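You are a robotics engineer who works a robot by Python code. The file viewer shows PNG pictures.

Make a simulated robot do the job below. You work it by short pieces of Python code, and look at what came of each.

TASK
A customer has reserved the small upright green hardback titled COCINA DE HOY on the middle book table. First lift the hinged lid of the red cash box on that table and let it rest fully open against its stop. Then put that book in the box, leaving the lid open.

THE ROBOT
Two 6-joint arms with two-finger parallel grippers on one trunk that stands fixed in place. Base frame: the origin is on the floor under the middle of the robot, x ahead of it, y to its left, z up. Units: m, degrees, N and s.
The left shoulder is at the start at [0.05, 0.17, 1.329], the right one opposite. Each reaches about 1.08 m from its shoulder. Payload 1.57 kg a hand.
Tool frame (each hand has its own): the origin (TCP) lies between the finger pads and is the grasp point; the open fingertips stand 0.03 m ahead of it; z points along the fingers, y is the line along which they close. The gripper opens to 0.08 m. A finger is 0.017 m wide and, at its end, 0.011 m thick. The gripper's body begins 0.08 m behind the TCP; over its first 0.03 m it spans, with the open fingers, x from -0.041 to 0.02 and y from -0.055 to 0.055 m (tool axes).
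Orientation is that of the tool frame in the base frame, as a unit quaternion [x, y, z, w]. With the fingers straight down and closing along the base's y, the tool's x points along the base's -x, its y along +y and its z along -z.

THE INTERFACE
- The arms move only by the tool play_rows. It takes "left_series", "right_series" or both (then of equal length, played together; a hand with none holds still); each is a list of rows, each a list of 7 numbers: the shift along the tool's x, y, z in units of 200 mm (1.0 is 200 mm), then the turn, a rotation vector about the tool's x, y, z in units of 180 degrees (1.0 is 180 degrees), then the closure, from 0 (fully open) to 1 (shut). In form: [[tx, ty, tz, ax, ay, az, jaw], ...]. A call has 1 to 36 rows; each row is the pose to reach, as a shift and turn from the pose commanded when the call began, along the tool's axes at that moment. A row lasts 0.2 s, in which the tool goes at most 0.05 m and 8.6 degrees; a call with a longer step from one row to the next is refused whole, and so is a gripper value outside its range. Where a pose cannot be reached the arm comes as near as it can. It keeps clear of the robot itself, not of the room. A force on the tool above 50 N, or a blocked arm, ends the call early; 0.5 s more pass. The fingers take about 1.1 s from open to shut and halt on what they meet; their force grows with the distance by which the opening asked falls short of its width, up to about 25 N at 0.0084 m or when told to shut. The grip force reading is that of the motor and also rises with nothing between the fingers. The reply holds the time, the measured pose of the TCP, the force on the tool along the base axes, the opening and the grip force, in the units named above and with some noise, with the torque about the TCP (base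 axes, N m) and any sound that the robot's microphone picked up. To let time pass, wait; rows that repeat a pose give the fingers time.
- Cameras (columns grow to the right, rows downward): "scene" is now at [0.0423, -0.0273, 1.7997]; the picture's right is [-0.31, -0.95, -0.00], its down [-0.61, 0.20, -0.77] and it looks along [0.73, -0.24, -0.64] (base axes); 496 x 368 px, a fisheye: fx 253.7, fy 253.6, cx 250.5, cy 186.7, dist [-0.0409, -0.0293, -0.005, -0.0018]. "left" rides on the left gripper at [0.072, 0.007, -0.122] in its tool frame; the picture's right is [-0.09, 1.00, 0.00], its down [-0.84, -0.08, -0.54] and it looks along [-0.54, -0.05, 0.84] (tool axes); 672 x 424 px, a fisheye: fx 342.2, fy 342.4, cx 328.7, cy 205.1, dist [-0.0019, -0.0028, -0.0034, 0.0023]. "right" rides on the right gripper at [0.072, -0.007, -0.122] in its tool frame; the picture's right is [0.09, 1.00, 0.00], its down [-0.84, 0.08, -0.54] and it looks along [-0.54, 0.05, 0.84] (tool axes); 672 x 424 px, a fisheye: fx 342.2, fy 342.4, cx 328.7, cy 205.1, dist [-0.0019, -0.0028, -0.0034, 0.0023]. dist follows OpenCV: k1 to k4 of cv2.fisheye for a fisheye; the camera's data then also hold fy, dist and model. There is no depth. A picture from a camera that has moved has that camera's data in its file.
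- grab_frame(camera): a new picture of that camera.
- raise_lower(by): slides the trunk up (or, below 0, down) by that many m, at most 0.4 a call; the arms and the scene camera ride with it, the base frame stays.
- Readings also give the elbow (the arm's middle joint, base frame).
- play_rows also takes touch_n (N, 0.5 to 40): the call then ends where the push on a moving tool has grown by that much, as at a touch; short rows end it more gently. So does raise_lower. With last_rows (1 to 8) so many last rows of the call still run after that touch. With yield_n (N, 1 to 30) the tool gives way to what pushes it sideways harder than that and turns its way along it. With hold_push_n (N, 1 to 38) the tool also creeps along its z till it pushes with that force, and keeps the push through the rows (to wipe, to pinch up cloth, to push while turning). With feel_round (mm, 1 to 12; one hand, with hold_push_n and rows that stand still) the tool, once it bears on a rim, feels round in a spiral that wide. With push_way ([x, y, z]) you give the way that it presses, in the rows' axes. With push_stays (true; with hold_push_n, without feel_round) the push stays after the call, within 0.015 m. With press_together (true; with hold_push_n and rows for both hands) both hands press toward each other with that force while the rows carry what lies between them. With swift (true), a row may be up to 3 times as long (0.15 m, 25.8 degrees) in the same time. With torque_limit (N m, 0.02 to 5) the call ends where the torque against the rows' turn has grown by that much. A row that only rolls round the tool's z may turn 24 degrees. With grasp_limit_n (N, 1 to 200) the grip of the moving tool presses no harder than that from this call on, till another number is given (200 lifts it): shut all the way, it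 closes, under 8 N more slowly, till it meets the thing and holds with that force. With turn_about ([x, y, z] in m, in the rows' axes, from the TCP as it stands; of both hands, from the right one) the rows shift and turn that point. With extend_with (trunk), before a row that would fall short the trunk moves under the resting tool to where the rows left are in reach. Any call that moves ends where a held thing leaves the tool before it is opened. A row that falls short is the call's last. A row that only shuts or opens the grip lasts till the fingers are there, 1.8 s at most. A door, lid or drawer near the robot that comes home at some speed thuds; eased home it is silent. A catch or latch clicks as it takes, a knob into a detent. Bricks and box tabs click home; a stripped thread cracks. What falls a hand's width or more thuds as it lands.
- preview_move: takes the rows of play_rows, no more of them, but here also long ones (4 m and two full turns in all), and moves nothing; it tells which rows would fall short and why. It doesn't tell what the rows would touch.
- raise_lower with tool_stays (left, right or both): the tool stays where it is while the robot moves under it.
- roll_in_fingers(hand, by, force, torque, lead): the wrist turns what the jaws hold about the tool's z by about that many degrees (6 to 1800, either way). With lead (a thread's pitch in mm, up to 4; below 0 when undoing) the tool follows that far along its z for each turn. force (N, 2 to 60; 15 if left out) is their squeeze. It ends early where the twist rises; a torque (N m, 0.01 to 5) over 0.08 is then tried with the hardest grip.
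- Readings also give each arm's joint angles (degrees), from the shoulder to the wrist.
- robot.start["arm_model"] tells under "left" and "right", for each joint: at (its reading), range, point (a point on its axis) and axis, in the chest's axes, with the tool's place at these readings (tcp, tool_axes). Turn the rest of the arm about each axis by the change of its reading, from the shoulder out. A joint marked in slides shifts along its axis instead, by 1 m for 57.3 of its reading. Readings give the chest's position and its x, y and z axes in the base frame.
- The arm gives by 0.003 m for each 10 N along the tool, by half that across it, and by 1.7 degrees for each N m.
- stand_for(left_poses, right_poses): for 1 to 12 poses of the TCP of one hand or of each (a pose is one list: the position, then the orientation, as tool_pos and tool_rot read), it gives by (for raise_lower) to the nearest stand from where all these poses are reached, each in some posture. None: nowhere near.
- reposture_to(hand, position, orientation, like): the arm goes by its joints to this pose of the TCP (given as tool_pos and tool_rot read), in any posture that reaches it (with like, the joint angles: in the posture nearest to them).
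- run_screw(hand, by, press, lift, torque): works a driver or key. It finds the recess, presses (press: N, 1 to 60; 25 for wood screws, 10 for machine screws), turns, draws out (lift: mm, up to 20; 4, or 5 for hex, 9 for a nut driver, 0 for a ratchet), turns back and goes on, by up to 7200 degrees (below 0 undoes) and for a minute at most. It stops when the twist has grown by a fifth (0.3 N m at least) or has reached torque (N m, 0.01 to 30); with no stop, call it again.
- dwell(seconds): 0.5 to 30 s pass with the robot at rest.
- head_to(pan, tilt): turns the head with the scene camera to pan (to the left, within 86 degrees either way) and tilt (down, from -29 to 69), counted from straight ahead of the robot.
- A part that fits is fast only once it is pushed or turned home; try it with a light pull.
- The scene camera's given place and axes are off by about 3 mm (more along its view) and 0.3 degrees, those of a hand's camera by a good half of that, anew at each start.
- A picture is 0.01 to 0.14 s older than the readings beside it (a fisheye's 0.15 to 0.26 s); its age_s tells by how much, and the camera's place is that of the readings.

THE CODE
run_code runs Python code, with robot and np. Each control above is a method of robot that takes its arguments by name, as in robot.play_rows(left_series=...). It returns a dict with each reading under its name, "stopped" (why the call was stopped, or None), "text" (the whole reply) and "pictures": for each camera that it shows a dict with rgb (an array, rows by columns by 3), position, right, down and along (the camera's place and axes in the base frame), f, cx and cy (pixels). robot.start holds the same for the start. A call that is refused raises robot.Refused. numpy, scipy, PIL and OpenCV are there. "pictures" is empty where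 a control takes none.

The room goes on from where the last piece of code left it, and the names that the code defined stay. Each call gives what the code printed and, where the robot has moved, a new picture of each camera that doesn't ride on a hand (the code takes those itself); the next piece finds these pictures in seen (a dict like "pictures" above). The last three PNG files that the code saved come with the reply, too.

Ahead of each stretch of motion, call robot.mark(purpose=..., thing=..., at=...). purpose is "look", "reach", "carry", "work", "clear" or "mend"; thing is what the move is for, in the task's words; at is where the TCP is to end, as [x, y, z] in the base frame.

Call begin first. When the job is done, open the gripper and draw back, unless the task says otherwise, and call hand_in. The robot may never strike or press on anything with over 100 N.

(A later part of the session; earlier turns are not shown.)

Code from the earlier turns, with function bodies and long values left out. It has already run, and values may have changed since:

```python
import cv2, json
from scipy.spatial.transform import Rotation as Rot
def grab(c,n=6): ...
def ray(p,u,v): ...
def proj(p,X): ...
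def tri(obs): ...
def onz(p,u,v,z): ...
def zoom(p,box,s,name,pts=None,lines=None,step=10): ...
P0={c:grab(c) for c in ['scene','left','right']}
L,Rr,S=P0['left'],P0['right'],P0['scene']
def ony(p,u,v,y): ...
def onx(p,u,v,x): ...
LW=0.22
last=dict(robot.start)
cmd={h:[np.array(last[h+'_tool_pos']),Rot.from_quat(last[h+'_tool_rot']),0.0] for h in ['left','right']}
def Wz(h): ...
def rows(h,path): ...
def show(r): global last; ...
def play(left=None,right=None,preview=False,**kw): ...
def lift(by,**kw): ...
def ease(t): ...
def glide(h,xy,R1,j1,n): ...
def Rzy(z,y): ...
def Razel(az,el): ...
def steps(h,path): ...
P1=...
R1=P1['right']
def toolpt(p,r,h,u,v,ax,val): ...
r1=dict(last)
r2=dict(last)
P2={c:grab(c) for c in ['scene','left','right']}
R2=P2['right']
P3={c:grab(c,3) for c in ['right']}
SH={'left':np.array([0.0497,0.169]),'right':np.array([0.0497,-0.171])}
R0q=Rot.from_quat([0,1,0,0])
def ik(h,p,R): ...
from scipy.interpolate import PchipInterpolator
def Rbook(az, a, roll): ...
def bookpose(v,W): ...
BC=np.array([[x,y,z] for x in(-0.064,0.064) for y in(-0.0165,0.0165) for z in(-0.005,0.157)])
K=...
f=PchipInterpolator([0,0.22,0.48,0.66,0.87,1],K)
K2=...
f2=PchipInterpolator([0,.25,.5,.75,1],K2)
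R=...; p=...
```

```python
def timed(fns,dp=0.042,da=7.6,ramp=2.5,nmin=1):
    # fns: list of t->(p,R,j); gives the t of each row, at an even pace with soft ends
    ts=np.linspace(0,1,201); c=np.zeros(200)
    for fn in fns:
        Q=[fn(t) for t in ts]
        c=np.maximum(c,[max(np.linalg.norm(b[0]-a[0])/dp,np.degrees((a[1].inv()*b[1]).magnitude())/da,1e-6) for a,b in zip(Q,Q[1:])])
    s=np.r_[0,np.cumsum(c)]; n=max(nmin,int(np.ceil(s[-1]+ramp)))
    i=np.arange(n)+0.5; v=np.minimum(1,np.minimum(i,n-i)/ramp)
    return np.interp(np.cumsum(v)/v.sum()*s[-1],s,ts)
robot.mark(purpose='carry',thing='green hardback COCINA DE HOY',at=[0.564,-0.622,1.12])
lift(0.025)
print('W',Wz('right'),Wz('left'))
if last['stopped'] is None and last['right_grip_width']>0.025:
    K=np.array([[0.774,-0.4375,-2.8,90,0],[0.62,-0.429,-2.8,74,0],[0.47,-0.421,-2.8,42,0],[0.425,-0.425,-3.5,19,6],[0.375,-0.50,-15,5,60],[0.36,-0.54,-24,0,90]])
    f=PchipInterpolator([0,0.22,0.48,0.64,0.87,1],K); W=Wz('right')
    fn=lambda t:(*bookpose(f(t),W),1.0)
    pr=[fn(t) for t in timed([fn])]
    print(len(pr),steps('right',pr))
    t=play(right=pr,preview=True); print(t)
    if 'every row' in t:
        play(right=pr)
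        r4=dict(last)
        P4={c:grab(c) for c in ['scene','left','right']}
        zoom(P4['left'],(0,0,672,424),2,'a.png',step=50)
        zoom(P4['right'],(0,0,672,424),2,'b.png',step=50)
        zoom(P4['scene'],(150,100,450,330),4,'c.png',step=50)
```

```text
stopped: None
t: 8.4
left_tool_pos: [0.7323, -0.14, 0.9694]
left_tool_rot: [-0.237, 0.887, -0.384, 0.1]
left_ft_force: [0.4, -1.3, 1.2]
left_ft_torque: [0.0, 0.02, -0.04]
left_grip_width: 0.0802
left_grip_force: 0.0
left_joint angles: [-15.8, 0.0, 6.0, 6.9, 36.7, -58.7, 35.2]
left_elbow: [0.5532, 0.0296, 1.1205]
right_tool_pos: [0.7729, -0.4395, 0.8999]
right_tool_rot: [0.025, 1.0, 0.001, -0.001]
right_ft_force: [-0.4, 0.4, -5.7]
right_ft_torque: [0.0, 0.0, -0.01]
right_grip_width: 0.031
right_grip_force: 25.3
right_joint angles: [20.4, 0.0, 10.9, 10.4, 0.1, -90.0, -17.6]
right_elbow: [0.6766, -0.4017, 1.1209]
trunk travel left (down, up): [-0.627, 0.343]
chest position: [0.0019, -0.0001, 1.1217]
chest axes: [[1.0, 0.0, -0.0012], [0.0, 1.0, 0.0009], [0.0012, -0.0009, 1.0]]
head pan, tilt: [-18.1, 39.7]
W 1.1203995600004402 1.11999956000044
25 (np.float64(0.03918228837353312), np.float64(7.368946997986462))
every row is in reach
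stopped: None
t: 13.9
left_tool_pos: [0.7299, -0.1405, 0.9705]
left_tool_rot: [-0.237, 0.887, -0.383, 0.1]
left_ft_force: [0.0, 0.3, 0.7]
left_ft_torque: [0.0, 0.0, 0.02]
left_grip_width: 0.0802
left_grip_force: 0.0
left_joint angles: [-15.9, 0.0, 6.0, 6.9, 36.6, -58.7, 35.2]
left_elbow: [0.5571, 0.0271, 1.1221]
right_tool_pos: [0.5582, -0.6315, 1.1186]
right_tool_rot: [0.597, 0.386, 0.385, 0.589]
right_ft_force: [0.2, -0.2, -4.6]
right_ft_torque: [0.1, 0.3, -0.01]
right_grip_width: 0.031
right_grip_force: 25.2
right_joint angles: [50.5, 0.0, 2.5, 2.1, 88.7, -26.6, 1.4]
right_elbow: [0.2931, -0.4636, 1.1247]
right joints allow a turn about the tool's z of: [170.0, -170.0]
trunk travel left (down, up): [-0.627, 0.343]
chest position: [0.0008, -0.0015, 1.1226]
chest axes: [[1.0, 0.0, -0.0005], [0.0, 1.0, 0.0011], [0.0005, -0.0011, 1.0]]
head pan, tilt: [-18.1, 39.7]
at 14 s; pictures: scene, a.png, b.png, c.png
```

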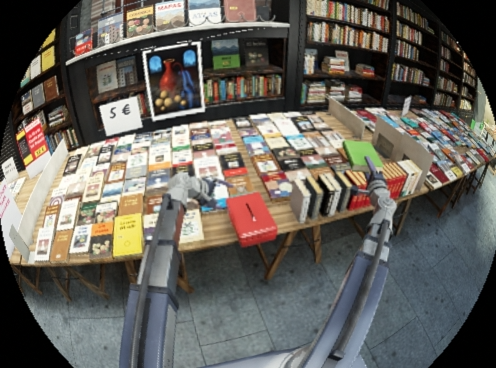

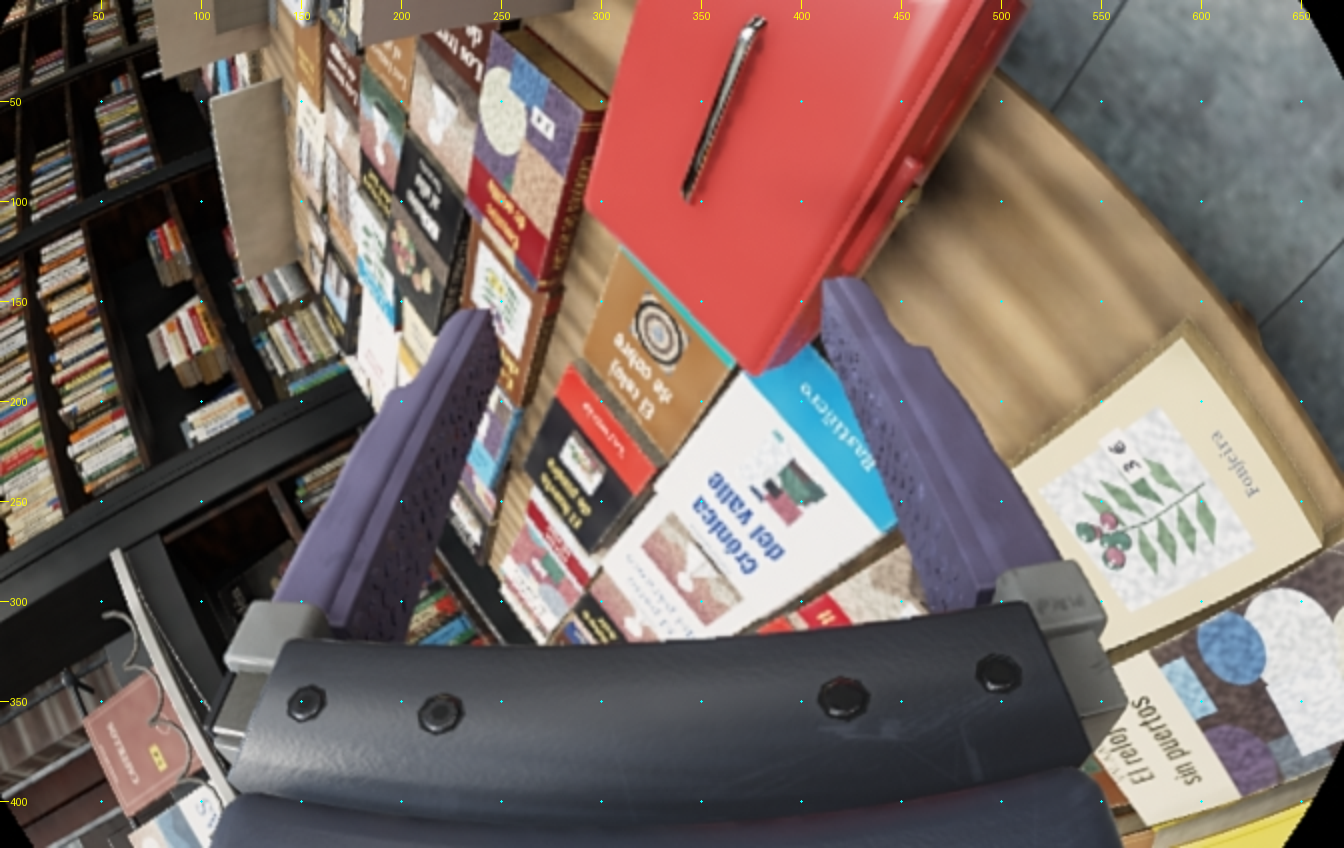

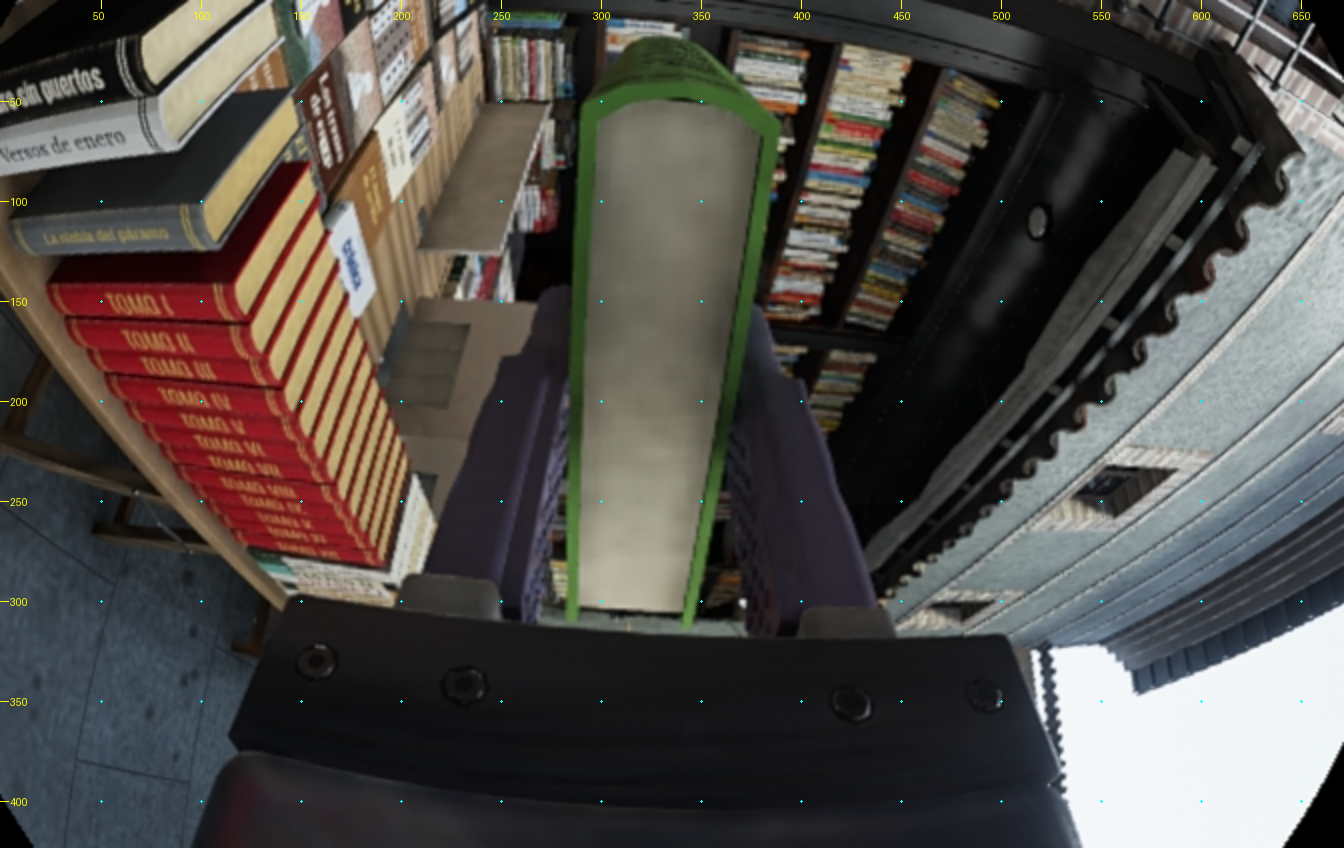

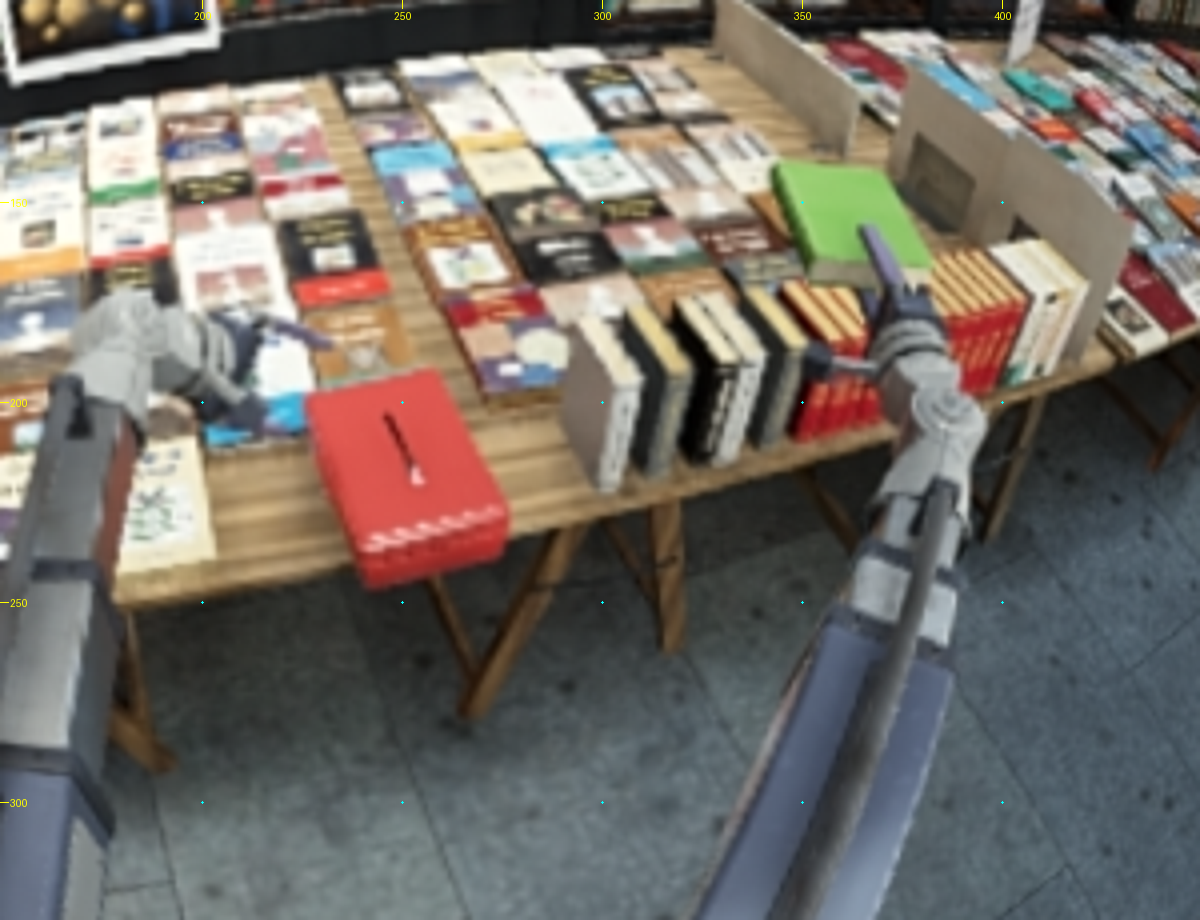

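```python
def enh(p,g=0.7):
    q=dict(p); q['rgb']=(255*(p['rgb']/255.)**g).astype(np.uint8); return q
zoom(enh(P2['left']),(390,50,480,150),10,'a.png')
zoom(enh(P0['left']),(80,60,135,130),14,'b.png')
zoom(enh(P1['left']),(480,40,540,110),14,'c.png')
R3=P3['right']
print('hinge',tri([(Rr,429,115),(R1,397,7),(R2,463,7)]),tri([(Rr,423.5,141),(R1,395,34),(R2,456.5,62.5)]),tri([(Rr,404.5,218),(R1,384.5,133),(R3,424,230)]))
```

```text
hinge (array([ 0.6881, -0.3536,  0.7675]), [[-0.0, -0.1], [-0.2, -1.3], [0.4, 2.6]]) (array([ 0.7267, -0.3546,  0.7724]), [[0.4, -0.5], [-0.8, -0.2], [0.9, 1.4]]) (array([ 0.8712, -0.3517,  0.7647]), [[0.8, 0.5], [-0.1, -0.1], [-1.2, -0.7]])
at 14 s; pictures: a.png, b.png, c.png
```

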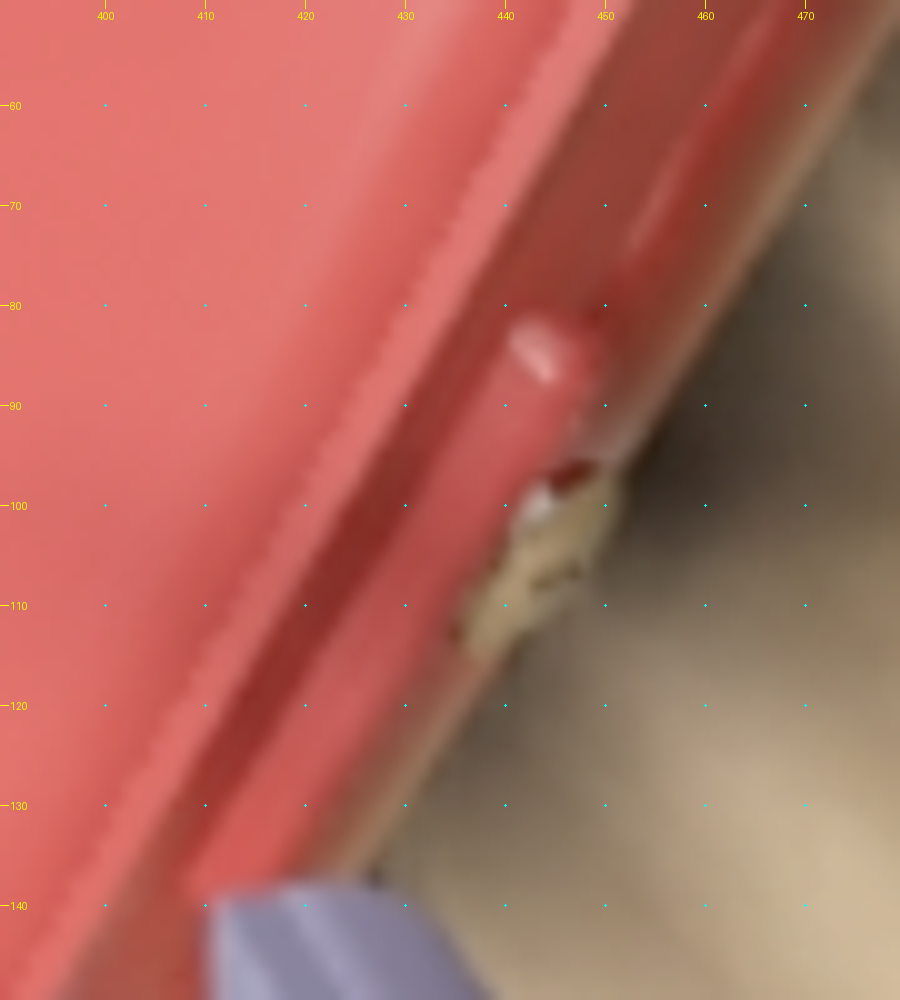

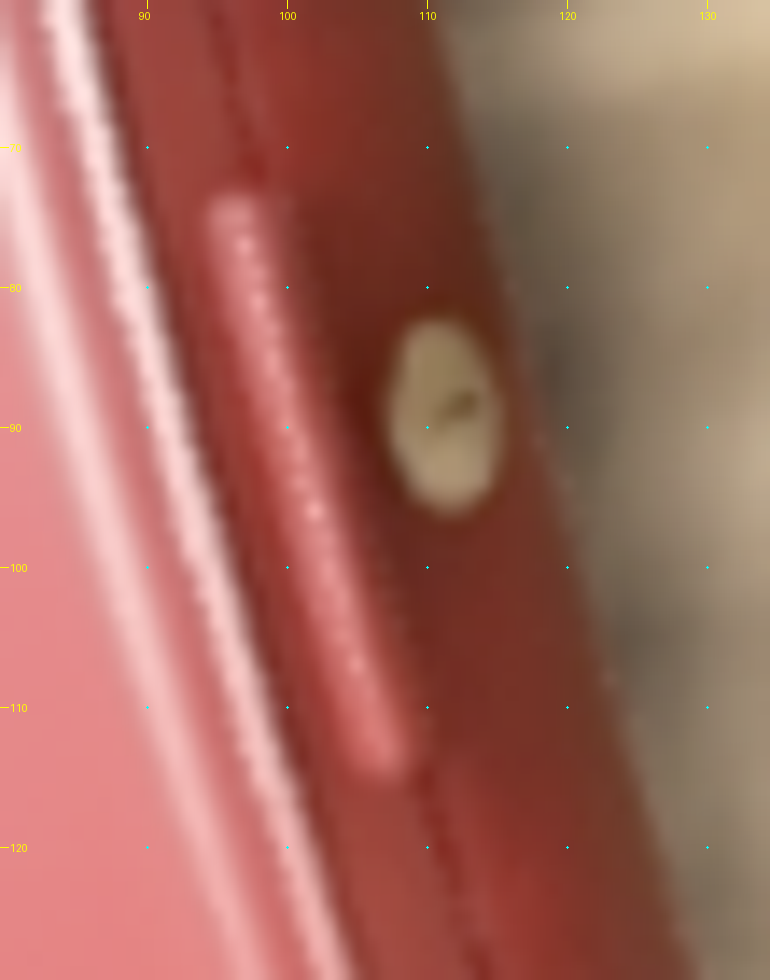

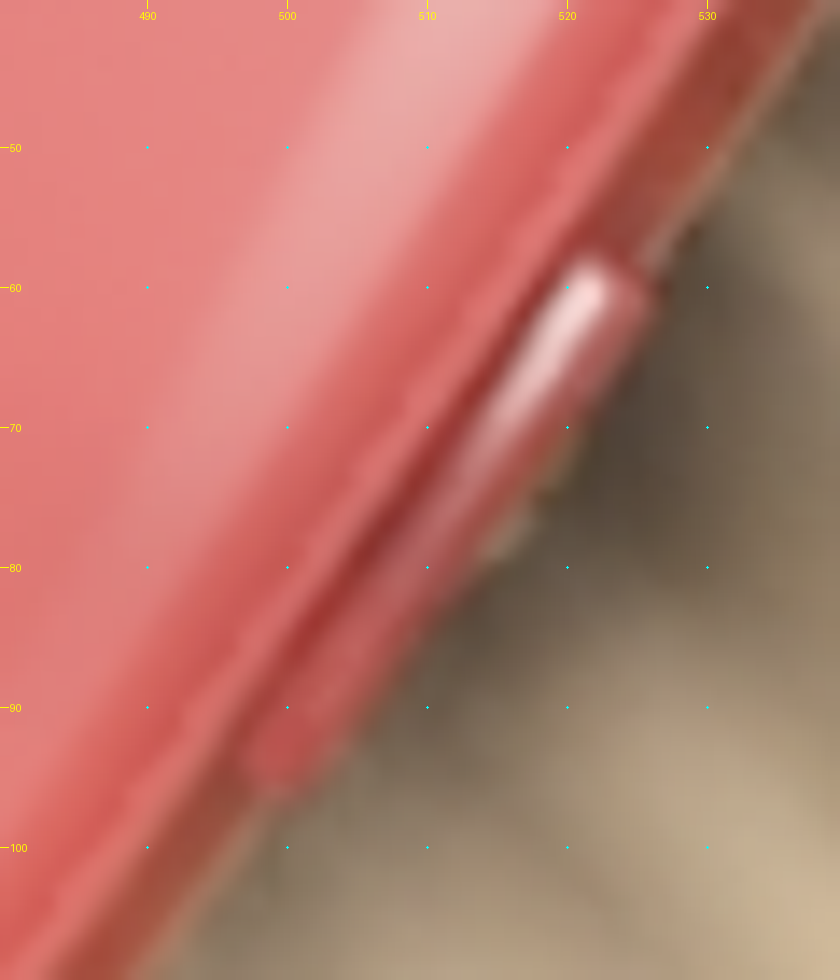

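```python
L1,L2,L4=P1['left'],P2['left'],P4['left']
print('lock',tri([(L,111.3,89.2),(L2,444,106)]))
print('lip near top inner',tri([(L,94.6,73.6),(L1,521,57),(L2,441.8,80.5)]))
print('lip near outer',tri([(L,98.5,73.3),(L1,526.5,61),(L2,449,84)]))
print('lip far top inner',tri([(L,104.8,114.7),(L1,496.5,94),(L2,407.5,138.5)]))
print('seam',tri([(L,96,65),(L2,459,63)]))
print('handle near foot',tri([(L,49.5,78),(L1,475,10),(L2,363.5,10)]),tri([(Rr,481.5,152.5),(R1,463,42),(R2,572.5,85)]))
for y in [-0.185,-0.187,-0.189]:
    print(y,'seam',ony(L,96,65,y),ony(L2,459,63,y),'bottom',ony(L,113,70,y),ony(L2,467,70,y))
S4,R4=P4['scene'],P4['right']
print('tomo1 top far',tri([(R4,153,82),(Rr,122,211)]),'top near',tri([(R4,118,150),(Rr,100,130)]))
print('grey top near',tri([(R4,102,112),(Rr,138,133)]))
```

```text
lock (array([ 0.7771, -0.1811,  0.7478]), [[0.1, -0.1], [-0.3, 0.1]])
lip near top inner (array([ 0.7424, -0.1851,  0.777 ]), [[-0.3, 0.5], [0.3, 0.3], [0.4, -0.8]])
lip near outer (array([ 0.7427, -0.1778,  0.775 ]), [[-0.0, -0.5], [-0.8, -0.3], [0.8, 1.1]])
lip far top inner (array([ 0.81  , -0.1837,  0.7808]), [[0.0, -0.0], [0.0, -0.0], [-0.1, 0.0]])
seam (array([ 0.7283, -0.1861,  0.7633]), [[0.7, -1.1], [-2.4, 0.6]])
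handle near foot (array([ 0.7224, -0.2682,  0.7971]), [[-0.4, 1.1], [0.7, 0.4], [0.6, -1.5]]) (array([ 0.723 , -0.2681,  0.7944]), [[0.4, -1.0], [-0.9, -0.2], [0.9, 2.4]])
-0.185 seam [ 0.7297 -0.185   0.7672] [ 0.727  -0.185   0.7622] bottom [ 0.7485 -0.185   0.7242] [ 0.7393 -0.185   0.7328]
-0.187 seam [ 0.7297 -0.187   0.7647] [ 0.7294 -0.187   0.7563] bottom [ 0.7486 -0.187   0.7214] [ 0.7419 -0.187   0.7262]
-0.189 seam [ 0.7298 -0.189   0.7621] [ 0.7317 -0.189   0.7504] bottom [ 0.7488 -0.189   0.7186] [ 0.7445 -0.189   0.7196]
tomo1 top far (array([ 0.8177, -0.7746,  0.8827]), [[0.4, 0.9], [0.8, 0.2]]) top near (array([ 0.6956, -0.7769,  0.8874]), [[0.9, 1.8], [1.6, 0.5]])
grey top near (array([ 0.6978, -0.7189,  0.8902]), [[0.4, 0.9], [0.8, 0.2]])
at 14 s; pictures: none, as the robot has not moved
```

```python
from scipy.optimize import brentq
HY,HZ=-0.3525,0.766; RW=0.1665
def lidax(th):
    t=np.radians(th); return np.array([0,np.cos(t),np.sin(t)]),np.array([0,-np.sin(t),np.cos(t)])
def tolid(Pt,th):
    r,n=lidax(th); q=Pt-[0,HY,HZ]; return np.stack([q[...,0],q@r,q@n],-1)
def sdbox(Q,lo,hi,rad=0):
    lo=np.array(lo)+rad; hi=np.array(hi)-rad; d=np.maximum(lo-Q,Q-hi)
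    return np.linalg.norm(np.maximum(d,0),axis=-1)+np.minimum(d.max(-1),0)-rad
sd_lid=lambda Q:sdbox(Q,[0.657,0.003,0],[0.899,RW,0.029],0.001)
sd_lip=lambda Q:sdbox(Q,[0.7425,RW-0.003,0.005],[0.811,RW+0.0085,0.012],0.001)
sd_body=lambda Pt:np.minimum(sdbox(Pt,[0.657,HY+0.003,0.72],[0.899,HY+RW,HZ]),sdbox(Pt,[0.766,HY+RW-.001,0.737],[0.788,HY+RW+0.005,0.759]))
def boxpts(lo,hi,s):
    g=[np.linspace(a,b,max(2,int((b-a)/s)+2)) for a,b in zip(lo,hi)]
    G=np.stack(np.meshgrid(*g,indexing='ij'),-1).reshape(-1,3)
    return G[(np.isclose(G,lo)|np.isclose(G,hi)).any(1)]
FG=np.r_[boxpts([-.0085,0,-0.005],[.0085,.011,.03],.001),boxpts([-.0085,0,-0.065],[.0085,.015,-.005],.002),boxpts([-.012,0.004,-0.08],[.012,.018,-.065],.003)]
def finger(w,s): return (FG+[0,w/2,0])*[1,s,1]
BODY=np.r_[boxpts([-.041,-.055,-.11],[.02,.055,-.08],.004),boxpts([-.045,-.05,-.22],[.045,.05,-.11],.008),boxpts([0.045,-.03,-.15],[.1,.035,-.105],.006)]
def lidpose(th,az,gam,w,W,rad,X):
    r,n=lidax(th); C=np.array([X,HY,HZ])+rad*r
    def mk(el):
        a,e,g=np.radians([az,el,gam]); d=np.array([np.cos(e)*np.cos(a),np.cos(e)*np.sin(a),-np.sin(e)])
        c=-np.sin(g)*r+np.cos(g)*n; c[0]=-(c@d)/d[0]
        R=Rzy(d,-c); return C-R.apply([0.0085,w/2,0.03]),R
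    def err(el):
        p,R=mk(el); return p[2]-LW*R.as_matrix()[2,2]-W
    p,R=mk(brentq(err,-20,58)); return p,R,1-w/0.08
Wl=0.958
KL=np.array([[-3,-55,43,.066],[3,-48,40,.064],[12,-35,37,.058],[25,-20,35,.05],[45,-7,33,.042],[65,-1,31,.038],[85,2,30,.038]])
fl=PchipInterpolator(KL[:,0],KL[:,1:])
def check(p,R,j,th):
    w=(1-j)*.08; lo=R.apply(finger(w,1))+p; up=R.apply(finger(w,-1))+p; B=R.apply(BODY)+p
    a=th+8
    while a>0 and sd_lip(tolid(lo,a)).min()>0 and a>th-8: a-=0.2
    a=max(a,0)
    return np.round([a,1e3*sd_lid(tolid(lo,a)).min(),1e3*sd_body(lo).min(),1e3*sd_lid(tolid(up,a)).min(),1e3*sd_lid(tolid(B,a)).min(),1e3*sd_body(B).min(),1e3*(B[:,2].min()-0.72),1e3*tolid(up,a)[:,1].min()],1)
np.set_printoptions(suppress=True,linewidth=200)
for th in [-3,0,3,6,10,15,20,25,35,45,55,65,75,85]:
    q=lidpose(th,*fl(th),Wl,RW+0.001,0.756)
    print(th,ik('left',*q[:2]),check(*q,th),q[0].round(3))
```

```text
-3 [-19.8  66.4  29.8 -54.9  44.2] [  0.    6.5   0.8   8.7  70.   88.7  99.7 121.8] [ 0.764 -0.183  0.802]
0 [-20.3  64.6  30.1 -50.5  35.7] [  0.8   2.7   1.   16.7  70.   92.  101.4 119.4] [ 0.757 -0.184  0.811]
3 [-21.2  63.   29.  -46.2  30.4] [  3.4   1.9   6.6  18.7  67.   90.9 104.3 120.1] [ 0.752 -0.186  0.819]
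6 [-22.3  61.6  26.2 -41.7  28.6] [  6.2   1.6  12.5  19.   63.3  89.3 106.9 121.8] [ 0.747 -0.187  0.827]
10 [-24.3  60.1  19.3 -36.   30.9] [ 10.    1.2  22.6  18.1  57.9  86.6 102.  124.7] [ 0.743 -0.19   0.836]
15 [-26.9  58.9   7.3 -30.6  37.7] [ 15.    1.2  36.7  16.1  49.5  83.8  98.4 127.7] [ 0.738 -0.195  0.847]
20 [-29.6  58.4  -8.8 -27.5  49.1] [ 20.    1.2  51.1  13.8  39.8  81.7  96.9 130.4] [ 0.735 -0.202  0.858]
25 [-32.1  58.3 -25.  -26.8  60.7] [ 25.    1.2  65.3  11.8  31.2  80.8  97.1 132.6] [ 0.733 -0.21   0.868]
35 [-36.5  59.2 -50.2 -30.1  76.5] [ 34.8   1.   92.1   9.1  18.7  80.5 100.8 135.9] [ 0.73  -0.228  0.887]
45 [-40.1  61.  -65.2 -35.7  81.8] [ 44.8   1.  116.2   6.6  12.9  82.2 107.9 138.5] [ 0.728 -0.249  0.904]
55 [-43.   63.1 -73.8 -40.6  80.7] [ 54.6   1.  136.6   5.4  11.8  86.6 117.  140.6] [ 0.727 -0.274  0.918]
65 [-45.4  65.4 -79.  -45.   76.1] [ 64.6   1.  151.8   4.6  11.1  89.1 120.8 142. ] [ 0.727 -0.301  0.928]
75 [-47.6  68.  -81.7 -48.7  69. ] [ 74.6   1.  161.8   4.8  10.8  88.6 121.8 142.4] [ 0.727 -0.33   0.934]
85 [-49.5  70.6 -82.5 -51.7  60.2] [ 84.6   1.  166.9   4.9  10.7  89.9 123.5 142.7] [ 0.727 -0.36   0.936]
at 14 s; pictures: none, as the robot has not moved
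```

```python
q=lidpose(-3,*fl(-3),Wl,RW+0.001,0.756)
robot.mark(purpose='reach',thing='hinged lid of the red cash box',at=q[0].round(3).tolist())
lift(Wl-Wz('left'))
r5=dict(last)
P5={c:grab(c) for c in ['scene','left','right']}
def boxlines(lo,hi):
    Ls=[]
    for ax in range(3):
        o=[i for i in range(3) if i!=ax]
        for a in (lo,hi):
            for b in (lo,hi):
                A=np.zeros(3);B=np.zeros(3);A[ax]=lo[ax];B[ax]=hi[ax];A[o[0]]=B[o[0]]=a[o[0]];A[o[1]]=B[o[1]]=b[o[1]];Ls.append((A,B))
    return Ls
LIP=boxlines([0.7425,-0.186,0.771],[0.811,-0.1775,0.778])
zoom(P5['left'],(0,0,672,424),2,'a.png',step=50)
zoom(enh(P5['left']),(200,70,460,270),5,'b.png',lines=LIP+[([.67,-.186,.766],[.89,-.186,.766]),([.67,-.186,.72],[.89,-.186,.72])],pts=[[0.7771,-0.1811,0.7478]])
```

```text
stopped: None
t: 16.3
left_tool_pos: [0.7308, -0.1403, 0.808]
left_tool_rot: [-0.238, 0.886, -0.385, 0.101]
left_ft_force: [-0.1, -0.1, -0.4]
left_ft_torque: [-0.01, -0.01, 0.02]
left_grip_width: 0.0802
left_grip_force: 0.1
left_joint angles: [-15.8, 0.0, 5.9, 6.9, 36.9, -58.6, 35.1]
left_elbow: [0.5516, 0.0269, 0.9605]
right_tool_pos: [0.5571, -0.631, 0.9577]
right_tool_rot: [0.596, 0.385, 0.386, 0.59]
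right_ft_force: [-0.2, 1.0, -4.3]
right_ft_torque: [0.14, 0.33, 0.02]
right_grip_width: 0.031
right_grip_force: 24.2
right_joint angles: [50.5, 0.0, 2.5, 2.1, 89.1, -26.5, 1.0]
right_elbow: [0.2932, -0.4644, 0.9606]
trunk travel left (down, up): [-0.465, 0.505]
chest position: [0.0003, -0.0013, 0.9598]
chest axes: [[1.0, 0.0, -0.0005], [0.0, 1.0, 0.0011], [0.0005, -0.0011, 1.0]]
head pan, tilt: [-18.1, 39.7]
at 16 s; pictures: scene, a.png, b.png
```

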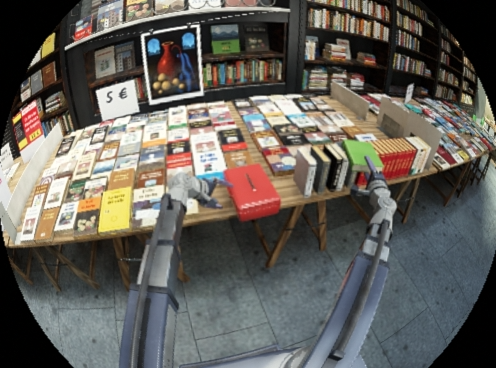

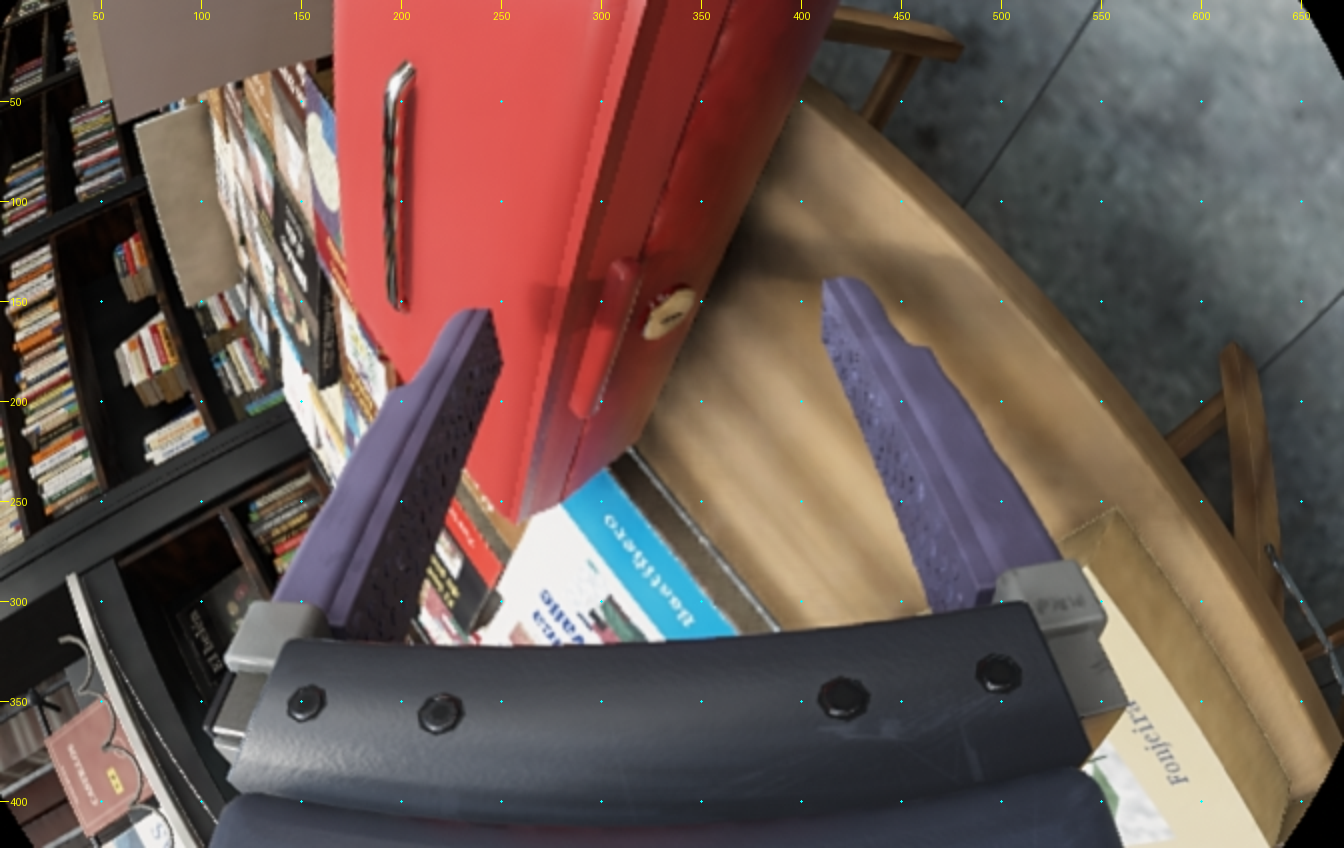

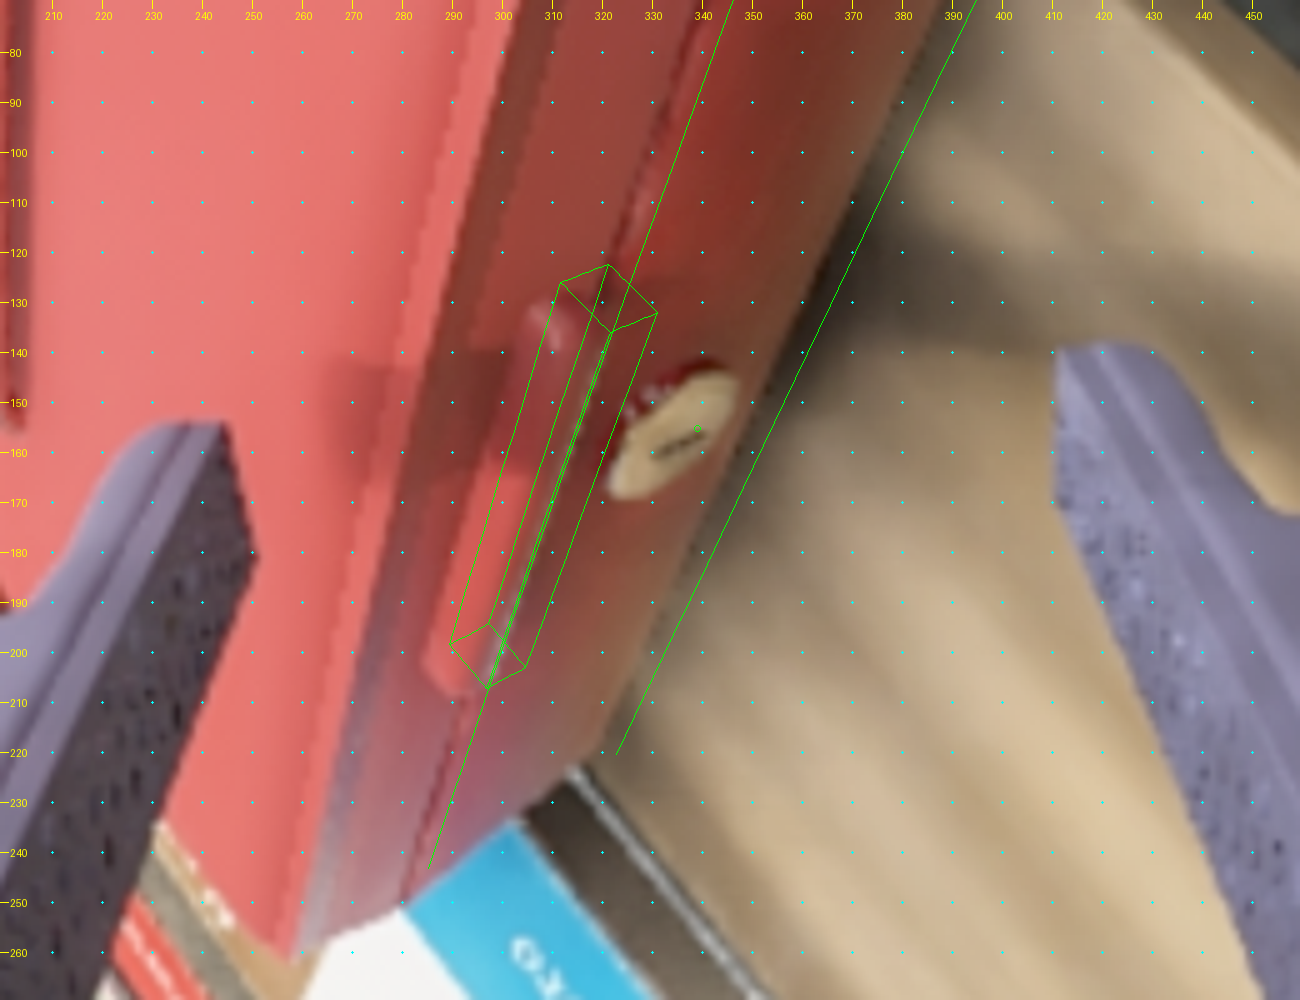

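```python
L5=P5['left']
print('lock',tri([(L,111.3,89.2),(L2,444,106),(L5,334.3,156.5)]))
print('lip near top inner',tri([(L,94.6,73.6),(L1,521,57),(L2,441.8,80.5),(L5,305.5,130)]))
print('lip near outer',tri([(L,98.5,73.3),(L1,526.5,61),(L2,449,84),(L5,316.5,134)]))
print('lip far top inner',tri([(L,104.8,114.7),(L1,496.5,94),(L2,407.5,138.5),(L5,284,201.5)]))
for y in [-0.185,-0.186,-0.187,-0.188,-0.189]:
    print(y,'seam',ony(L,96,65,y),ony(L5,338,77,y),ony(L5,323,121,y),ony(L5,284,237,y),'liptop',ony(L5,296,160,y),ony(L,99,92,y))
def toolframe(p,h):
    # tool pose as implied by the camera data
    s=1 if h=='left' else -1
    Mc=np.stack([p['right'],p['down'],p['along']],1)
    R=Rot.from_matrix(Mc@MC[h].T); return p['position']-R.apply(OC[h]),R
MC={};OC={}
for h in ['left','right']:
    Ms=[];Os=[]
    for Pp,r in [(P0,robot.start),(P1,r1),(P2,r2),(P4,r4),(P5,r5)]:
        R=Rot.from_quat(r[h+'_tool_rot']); p=Pp[h]
        Ms.append(R.as_matrix().T@np.stack([p['right'],p['down'],p['along']],1)); Os.append(R.inv().apply(p['position']-r[h+'_tool_pos']))
    print(np.round(Os,4)); MC[h]=np.mean(Ms,0); OC[h]=np.mean(Os,0)
def fingerlines(p,h,w):
    o,R=toolframe(p,h); out=[]
    for s in(1,-1):
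        for A,B in boxlines([-.0085,w/2,-0.005],[.0085,w/2+.011,.03]):
            out.append((o+R.apply(A*[1,s,1]),o+R.apply(B*[1,s,1])))
    return out
zoom(enh(L5),(180,110,480,250),4,'b.png',lines=fingerlines(L5,'left',0.0802))
zoom(enh(L5),(270,110,360,220),10,'a.png')
```

```text
lock (array([ 0.7765, -0.1805,  0.7506]), [[-0.7, -0.1], [-1.0, 0.6], [2.5, 0.2]])
lip near top inner (array([ 0.7415, -0.1837,  0.7817]), [[-1.5, 0.5], [0.5, 0.7], [-0.7, 0.3], [4.0, -0.6]])
lip near outer (array([ 0.7419, -0.1774,  0.7785]), [[-1.2, -0.5], [-0.9, -0.3], [-0.3, 1.4], [4.8, 1.6]])
lip far top inner (array([ 0.8092, -0.1835,  0.7827]), [[-0.7, -0.1], [-0.1, -0.1], [-0.9, 0.2], [2.6, 0.9]])
-0.185 seam [ 0.7297 -0.185   0.7672] [ 0.7105 -0.185   0.7715] [ 0.7406 -0.185   0.7712] [ 0.8711 -0.185   0.7717] liptop [ 0.7666 -0.185   0.7837] [ 0.7724 -0.185   0.7773]
-0.186 seam [ 0.7297 -0.186   0.7659] [ 0.7115 -0.186   0.7702] [ 0.7419 -0.186   0.7699] [ 0.874  -0.186   0.7704] liptop [ 0.7682 -0.186   0.7825] [ 0.7725 -0.186   0.7761]
-0.187 seam [ 0.7297 -0.187   0.7647] [ 0.7125 -0.187   0.7689] [ 0.7433 -0.187   0.7686] [ 0.8768 -0.187   0.7691] liptop [ 0.7699 -0.187   0.7813] [ 0.7726 -0.187   0.7748]
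-0.188 seam [ 0.7297 -0.188   0.7634] [ 0.7135 -0.188   0.7676] [ 0.7446 -0.188   0.7673] [ 0.8796 -0.188   0.7678] liptop [ 0.7715 -0.188   0.7801] [ 0.7728 -0.188   0.7736]
-0.189 seam [ 0.7298 -0.189   0.7621] [ 0.7145 -0.189   0.7663] [ 0.746  -0.189   0.7659] [ 0.8825 -0.189   0.7665] liptop [ 0.7732 -0.189   0.779 ] [ 0.7729 -0.189   0.7723]
[[ 0.0718  0.0059 -0.1212]
 [ 0.0725  0.0062 -0.1209]
 [ 0.0708  0.0046 -0.1203]
 [ 0.071   0.0066 -0.1211]
 [ 0.0738  0.0058 -0.1217]]
[[ 0.0711 -0.0078 -0.1218]
 [ 0.0722 -0.0068 -0.1214]
 [ 0.0728 -0.0086 -0.1228]
 [ 0.072  -0.0053 -0.1232]
 [ 0.0719 -0.0075 -0.1216]]
at 16 s; pictures: b.png, a.png
```

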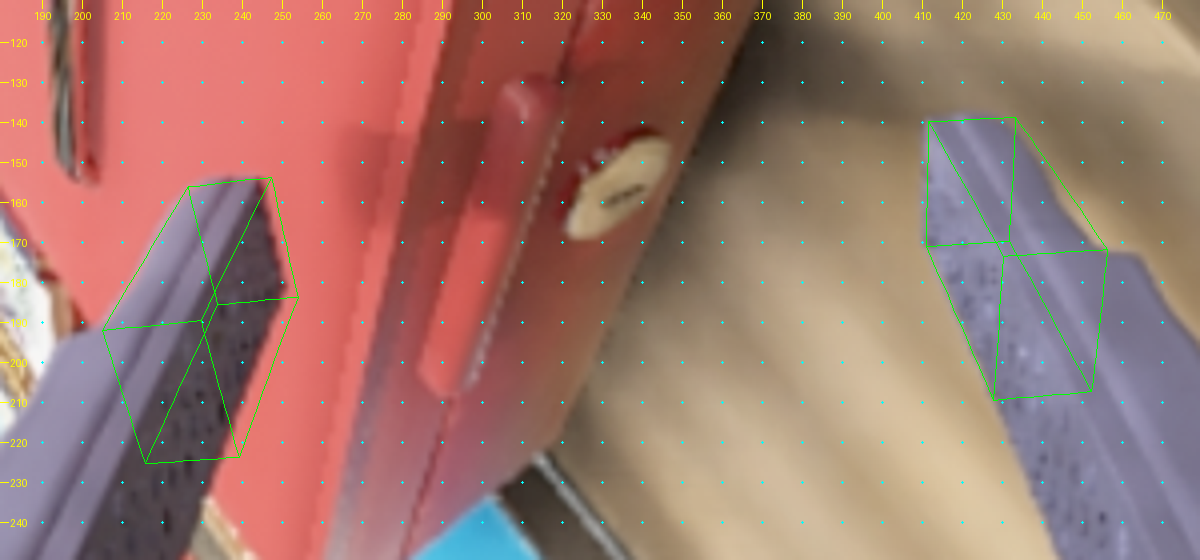

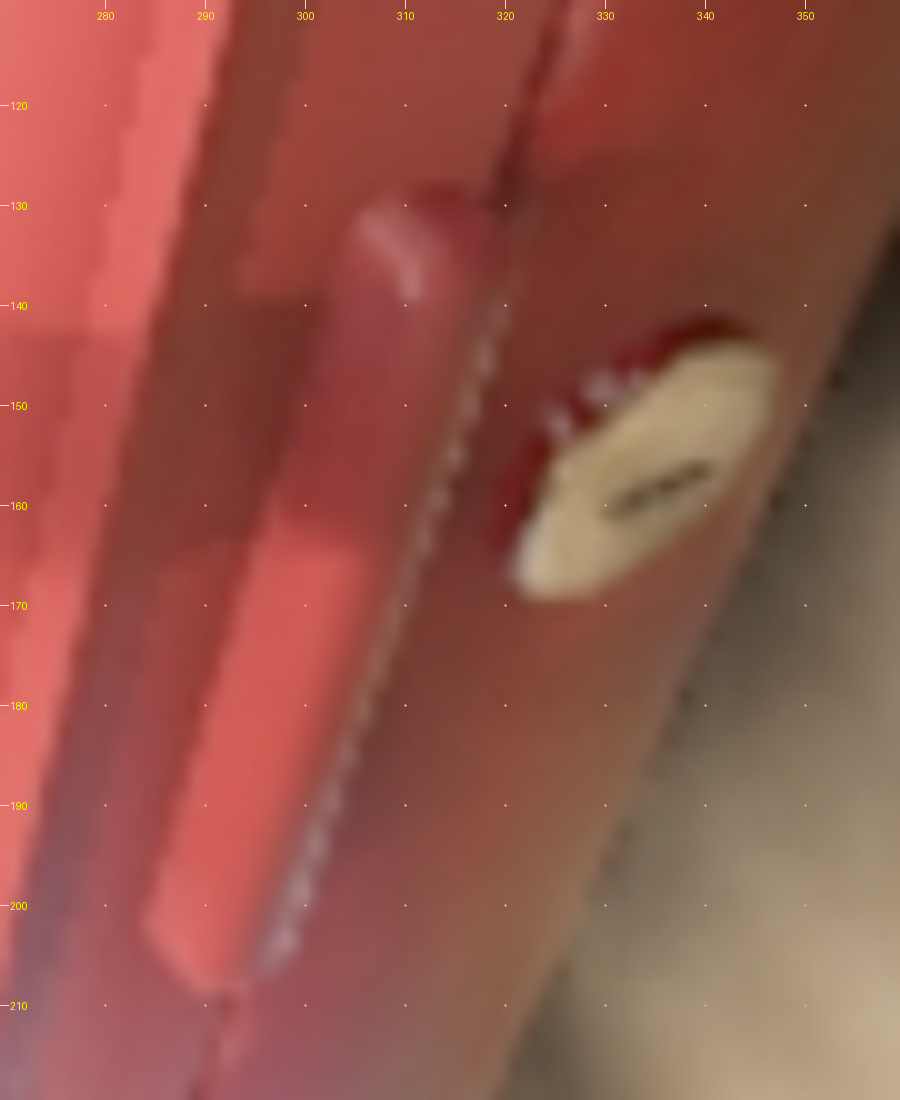

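```python
from scipy.optimize import least_squares
V={'L':L,'L1':L1,'L2':L2,'L4':L4,'L5':L5,'R':Rr,'R1':R1,'R2':R2}
xs=np.arange(0.62,1.35,0.001); ys=np.arange(-0.8,0.3,0.001)
G=np.stack(list(np.meshgrid(xs,ys))+[np.full((len(ys),len(xs)),0.745)],-1)
fm=np.full((424,672),255,np.uint8)
cv2.fillPoly(fm,[np.array([[85,424],[100,300],[185,170],[235,132],[272,135],[272,200],[245,290],[395,295],[375,180],[378,130],[440,130],[475,170],[570,290],[575,424]])],0)
sift=cv2.SIFT_create(); F={}
for k,p in V.items():
    uv=proj(p,G).astype(np.float32)
    o=cv2.remap(p['rgb'],uv[...,0],uv[...,1],cv2.INTER_CUBIC); m=cv2.erode(cv2.remap(fm,uv[...,0],uv[...,1],cv2.INTER_NEAREST),np.ones((15,15),np.uint8))
    kp,de=sift.detectAndCompute(cv2.cvtColor(o,cv2.COLOR_RGB2GRAY),m)
    xy=np.array([q.pt for q in kp]); sz=np.array([q.size for q in kp]); X=np.c_[xs[0]+xy[:,0]*.001,ys[0]+xy[:,1]*.001,np.full(len(xy),.745)]
    F[k]=(X,proj(p,X),de,sz)
names=list(V); M=[]
for i,a in enumerate(names):
    for b in names[i+1:]:
        ms=cv2.BFMatcher().knnMatch(F[a][2],F[b][2],k=2)
        g=[(m.queryIdx,m.trainIdx) for m,n in ms if m.distance<0.7*n.distance and np.linalg.norm(F[a][0][m.queryIdx]-F[b][0][m.trainIdx])<0.02 and F[a][3][m.queryIdx]<14]
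        if len(g)>4:
            g=np.array(g); g=g[np.random.RandomState(0).permutation(len(g))[:60]]
            M.append((a,b,np.array([ray(V[a],*q) for q in F[a][1][g[:,0]]]),np.array([ray(V[b],*q) for q in F[b][1][g[:,1]]])))
print([(a,b,len(x)) for a,b,x,y in M])
man=[{'L':(111.3,89.2),'L2':(444,106),'L5':(334.3,156.5)},{'L':(49.5,78),'L1':(475,10),'L2':(363.5,10),'L5':(203,31),'R':(481.5,152.5),'R1':(463,42),'R2':(572.5,85)}]
for mm in man[:1]:
    ks=list(mm)
    for i,a in enumerate(ks):
        for b in ks[i+1:]: M.append((a,b,ray(V[a],*mm[a])[None].repeat(3,0),ray(V[b],*mm[b])[None].repeat(3,0)))
def corr(x,k,p=None):
    p=p or V[k]; Mc=np.stack([p['right'],p['down'],p['along']],1); h=x[:6] if k[0]=='L' else x[6:12]
    v=x[12+6*names.index(k):][:6] if k in names else np.zeros(6)
    return Rot.from_rotvec(Mc@h[:3]*0.003+v[:3]*0.0007),p['position']+Mc@h[3:]*0.0018+v[3:]*0.0005
def res(x):
    C={k:corr(x,k) for k in names}; out=[]
    for a,b,da,db in M:
        da=C[a][0].apply(da); db=C[b][0].apply(db); t=C[b][1]-C[a][1]
        e=np.cross(da,db)@t/np.sqrt((np.cross(t,da)**2).sum(1)+(np.cross(t,db)**2).sum(1))*342/0.5
        out.append(np.sign(e)*np.sqrt(np.log1p(e*e)))
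    return np.concatenate(out+[x])
sol=least_squares(res,np.zeros(12+6*len(names))); xb=sol.x
print(np.median(abs(res(xb*0))),np.median(abs(sol.fun)),xb.reshape(-1,6).round(1))
def fixed(k,p=None):
    R,o=corr(xb,k,p); q=dict(p or V[k]); q['position']=o
    for a in['right','down','along']: q[a]=R.apply(q[a])
    return q
U={k:fixed(k) for k in names}
for mm in man+[{'L':(94.6,73.6),'L1':(521,57),'L2':(441.8,80.5),'L5':(306,130)},{'L':(99,73.3),'L1':(526.5,61),'L2':(449,84),'L5':(318,134)},{'L':(104.8,114.7),'L1':(496.5,94),'L2':(407.5,138.5),'L5':(284,201.5)},{'R':(429,115),'R1':(397,7),'R2':(463,7)},{'R':(423.5,141),'R1':(395,34),'R2':(456.5,62.5)}]:
    print(tri([(U[k],*q) for k,q in mm.items()]))
for y in [-0.184,-0.186,-0.188]:
    print(y,'seam',ony(U['L'],96,65,y),ony(U['L2'],457.5,63,y),ony(U['L5'],338,77,y),ony(U['L5'],284,237,y))
```

```text
[('L', 'L1', 60), ('L', 'L2', 60), ('L', 'L4', 60), ('L', 'L5', 6), ('L', 'R', 33), ('L', 'R1', 60), ('L', 'R2', 22), ('L1', 'L2', 60), ('L1', 'L4', 60), ('L1', 'R', 59), ('L1', 'R1', 60), ('L1', 'R2', 35), ('L2', 'L4', 60), ('L2', 'L5', 5), ('L2', 'R', 30), ('L2', 'R1', 53), ('L2', 'R2', 6), ('L4', 'L5', 16), ('L4', 'R', 37), ('L4', 'R1', 60), ('L4', 'R2', 6), ('R', 'R1', 60), ('R', 'R2', 27), ('R1', 'R2', 60)]
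0.7338680921951164 0.262866732295735 [[-0.4 -0.4 -0.5  1.1 -0.3  0.6]
 [ 0.2  0.1  0.3 -0.3  0.8 -1. ]
 [-0.3  0.1 -0.1 -0.2 -0.   0. ]
 [-0.2 -1.3  1.1  1.3  0.4  0.2]
 [ 0.9 -0.2 -0.8 -1.1  0.8  3.1]
 [-0.8  1.3 -0.6 -0.3 -2.3 -3.1]
 [ 0.3  0.1  0.6  0.3  1.3 -0.6]
 [ 0.9  0.9  0.5 -1.4  0.4 -0.1]
 [-0.8  0.2 -1.1 -0.1 -0.6 -1.1]
 [-0.1 -1.   0.5  1.5  0.1  1.5]]
(array([ 0.7774, -0.1802,  0.7484]), [[-0.3, -0.2], [-0.9, 0.7], [1.4, -0.2]])
(array([ 0.7231, -0.2682,  0.7975]), [[-1.0, 1.3], [0.5, -0.5], [-0.9, -1.1], [4.6, 0.4], [0.2, -0.2], [-0.1, -0.0], [1.4, 1.1]])
(array([ 0.7429, -0.1837,  0.7789]), [[-0.9, 0.6], [0.8, 0.2], [-0.8, 0.6], [2.4, -1.0]])
(array([ 0.7437, -0.1775,  0.7747]), [[-0.8, -0.3], [-0.6, -0.7], [-0.2, 1.7], [3.3, 0.9]])
(array([ 0.8108, -0.1834,  0.7805]), [[-0.3, 0.1], [0.2, -0.4], [-0.9, 0.3], [1.4, 0.6]])
(array([ 0.6883, -0.353 ,  0.7673]), [[-0.4, 0.1], [0.5, -1.0], [-0.0, 1.5]])
(array([ 0.7271, -0.3543,  0.7728]), [[-0.1, -0.1], [-0.2, 0.2], [0.6, -0.0]])
-0.184 seam [ 0.7305 -0.184   0.767 ] [ 0.7262 -0.184   0.7659] [ 0.711  -0.184   0.7691] [ 0.8726 -0.184   0.7692]
-0.186 seam [ 0.7305 -0.186   0.7645] [ 0.7285 -0.186   0.76  ] [ 0.7131 -0.186   0.7665] [ 0.8783 -0.186   0.7666]
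-0.188 seam [ 0.7306 -0.188   0.7619] [ 0.7309 -0.188   0.7542] [ 0.7151 -0.188   0.7639] [ 0.884  -0.188   0.7639]
at 16 s; pictures: none, as the robot has not moved
```

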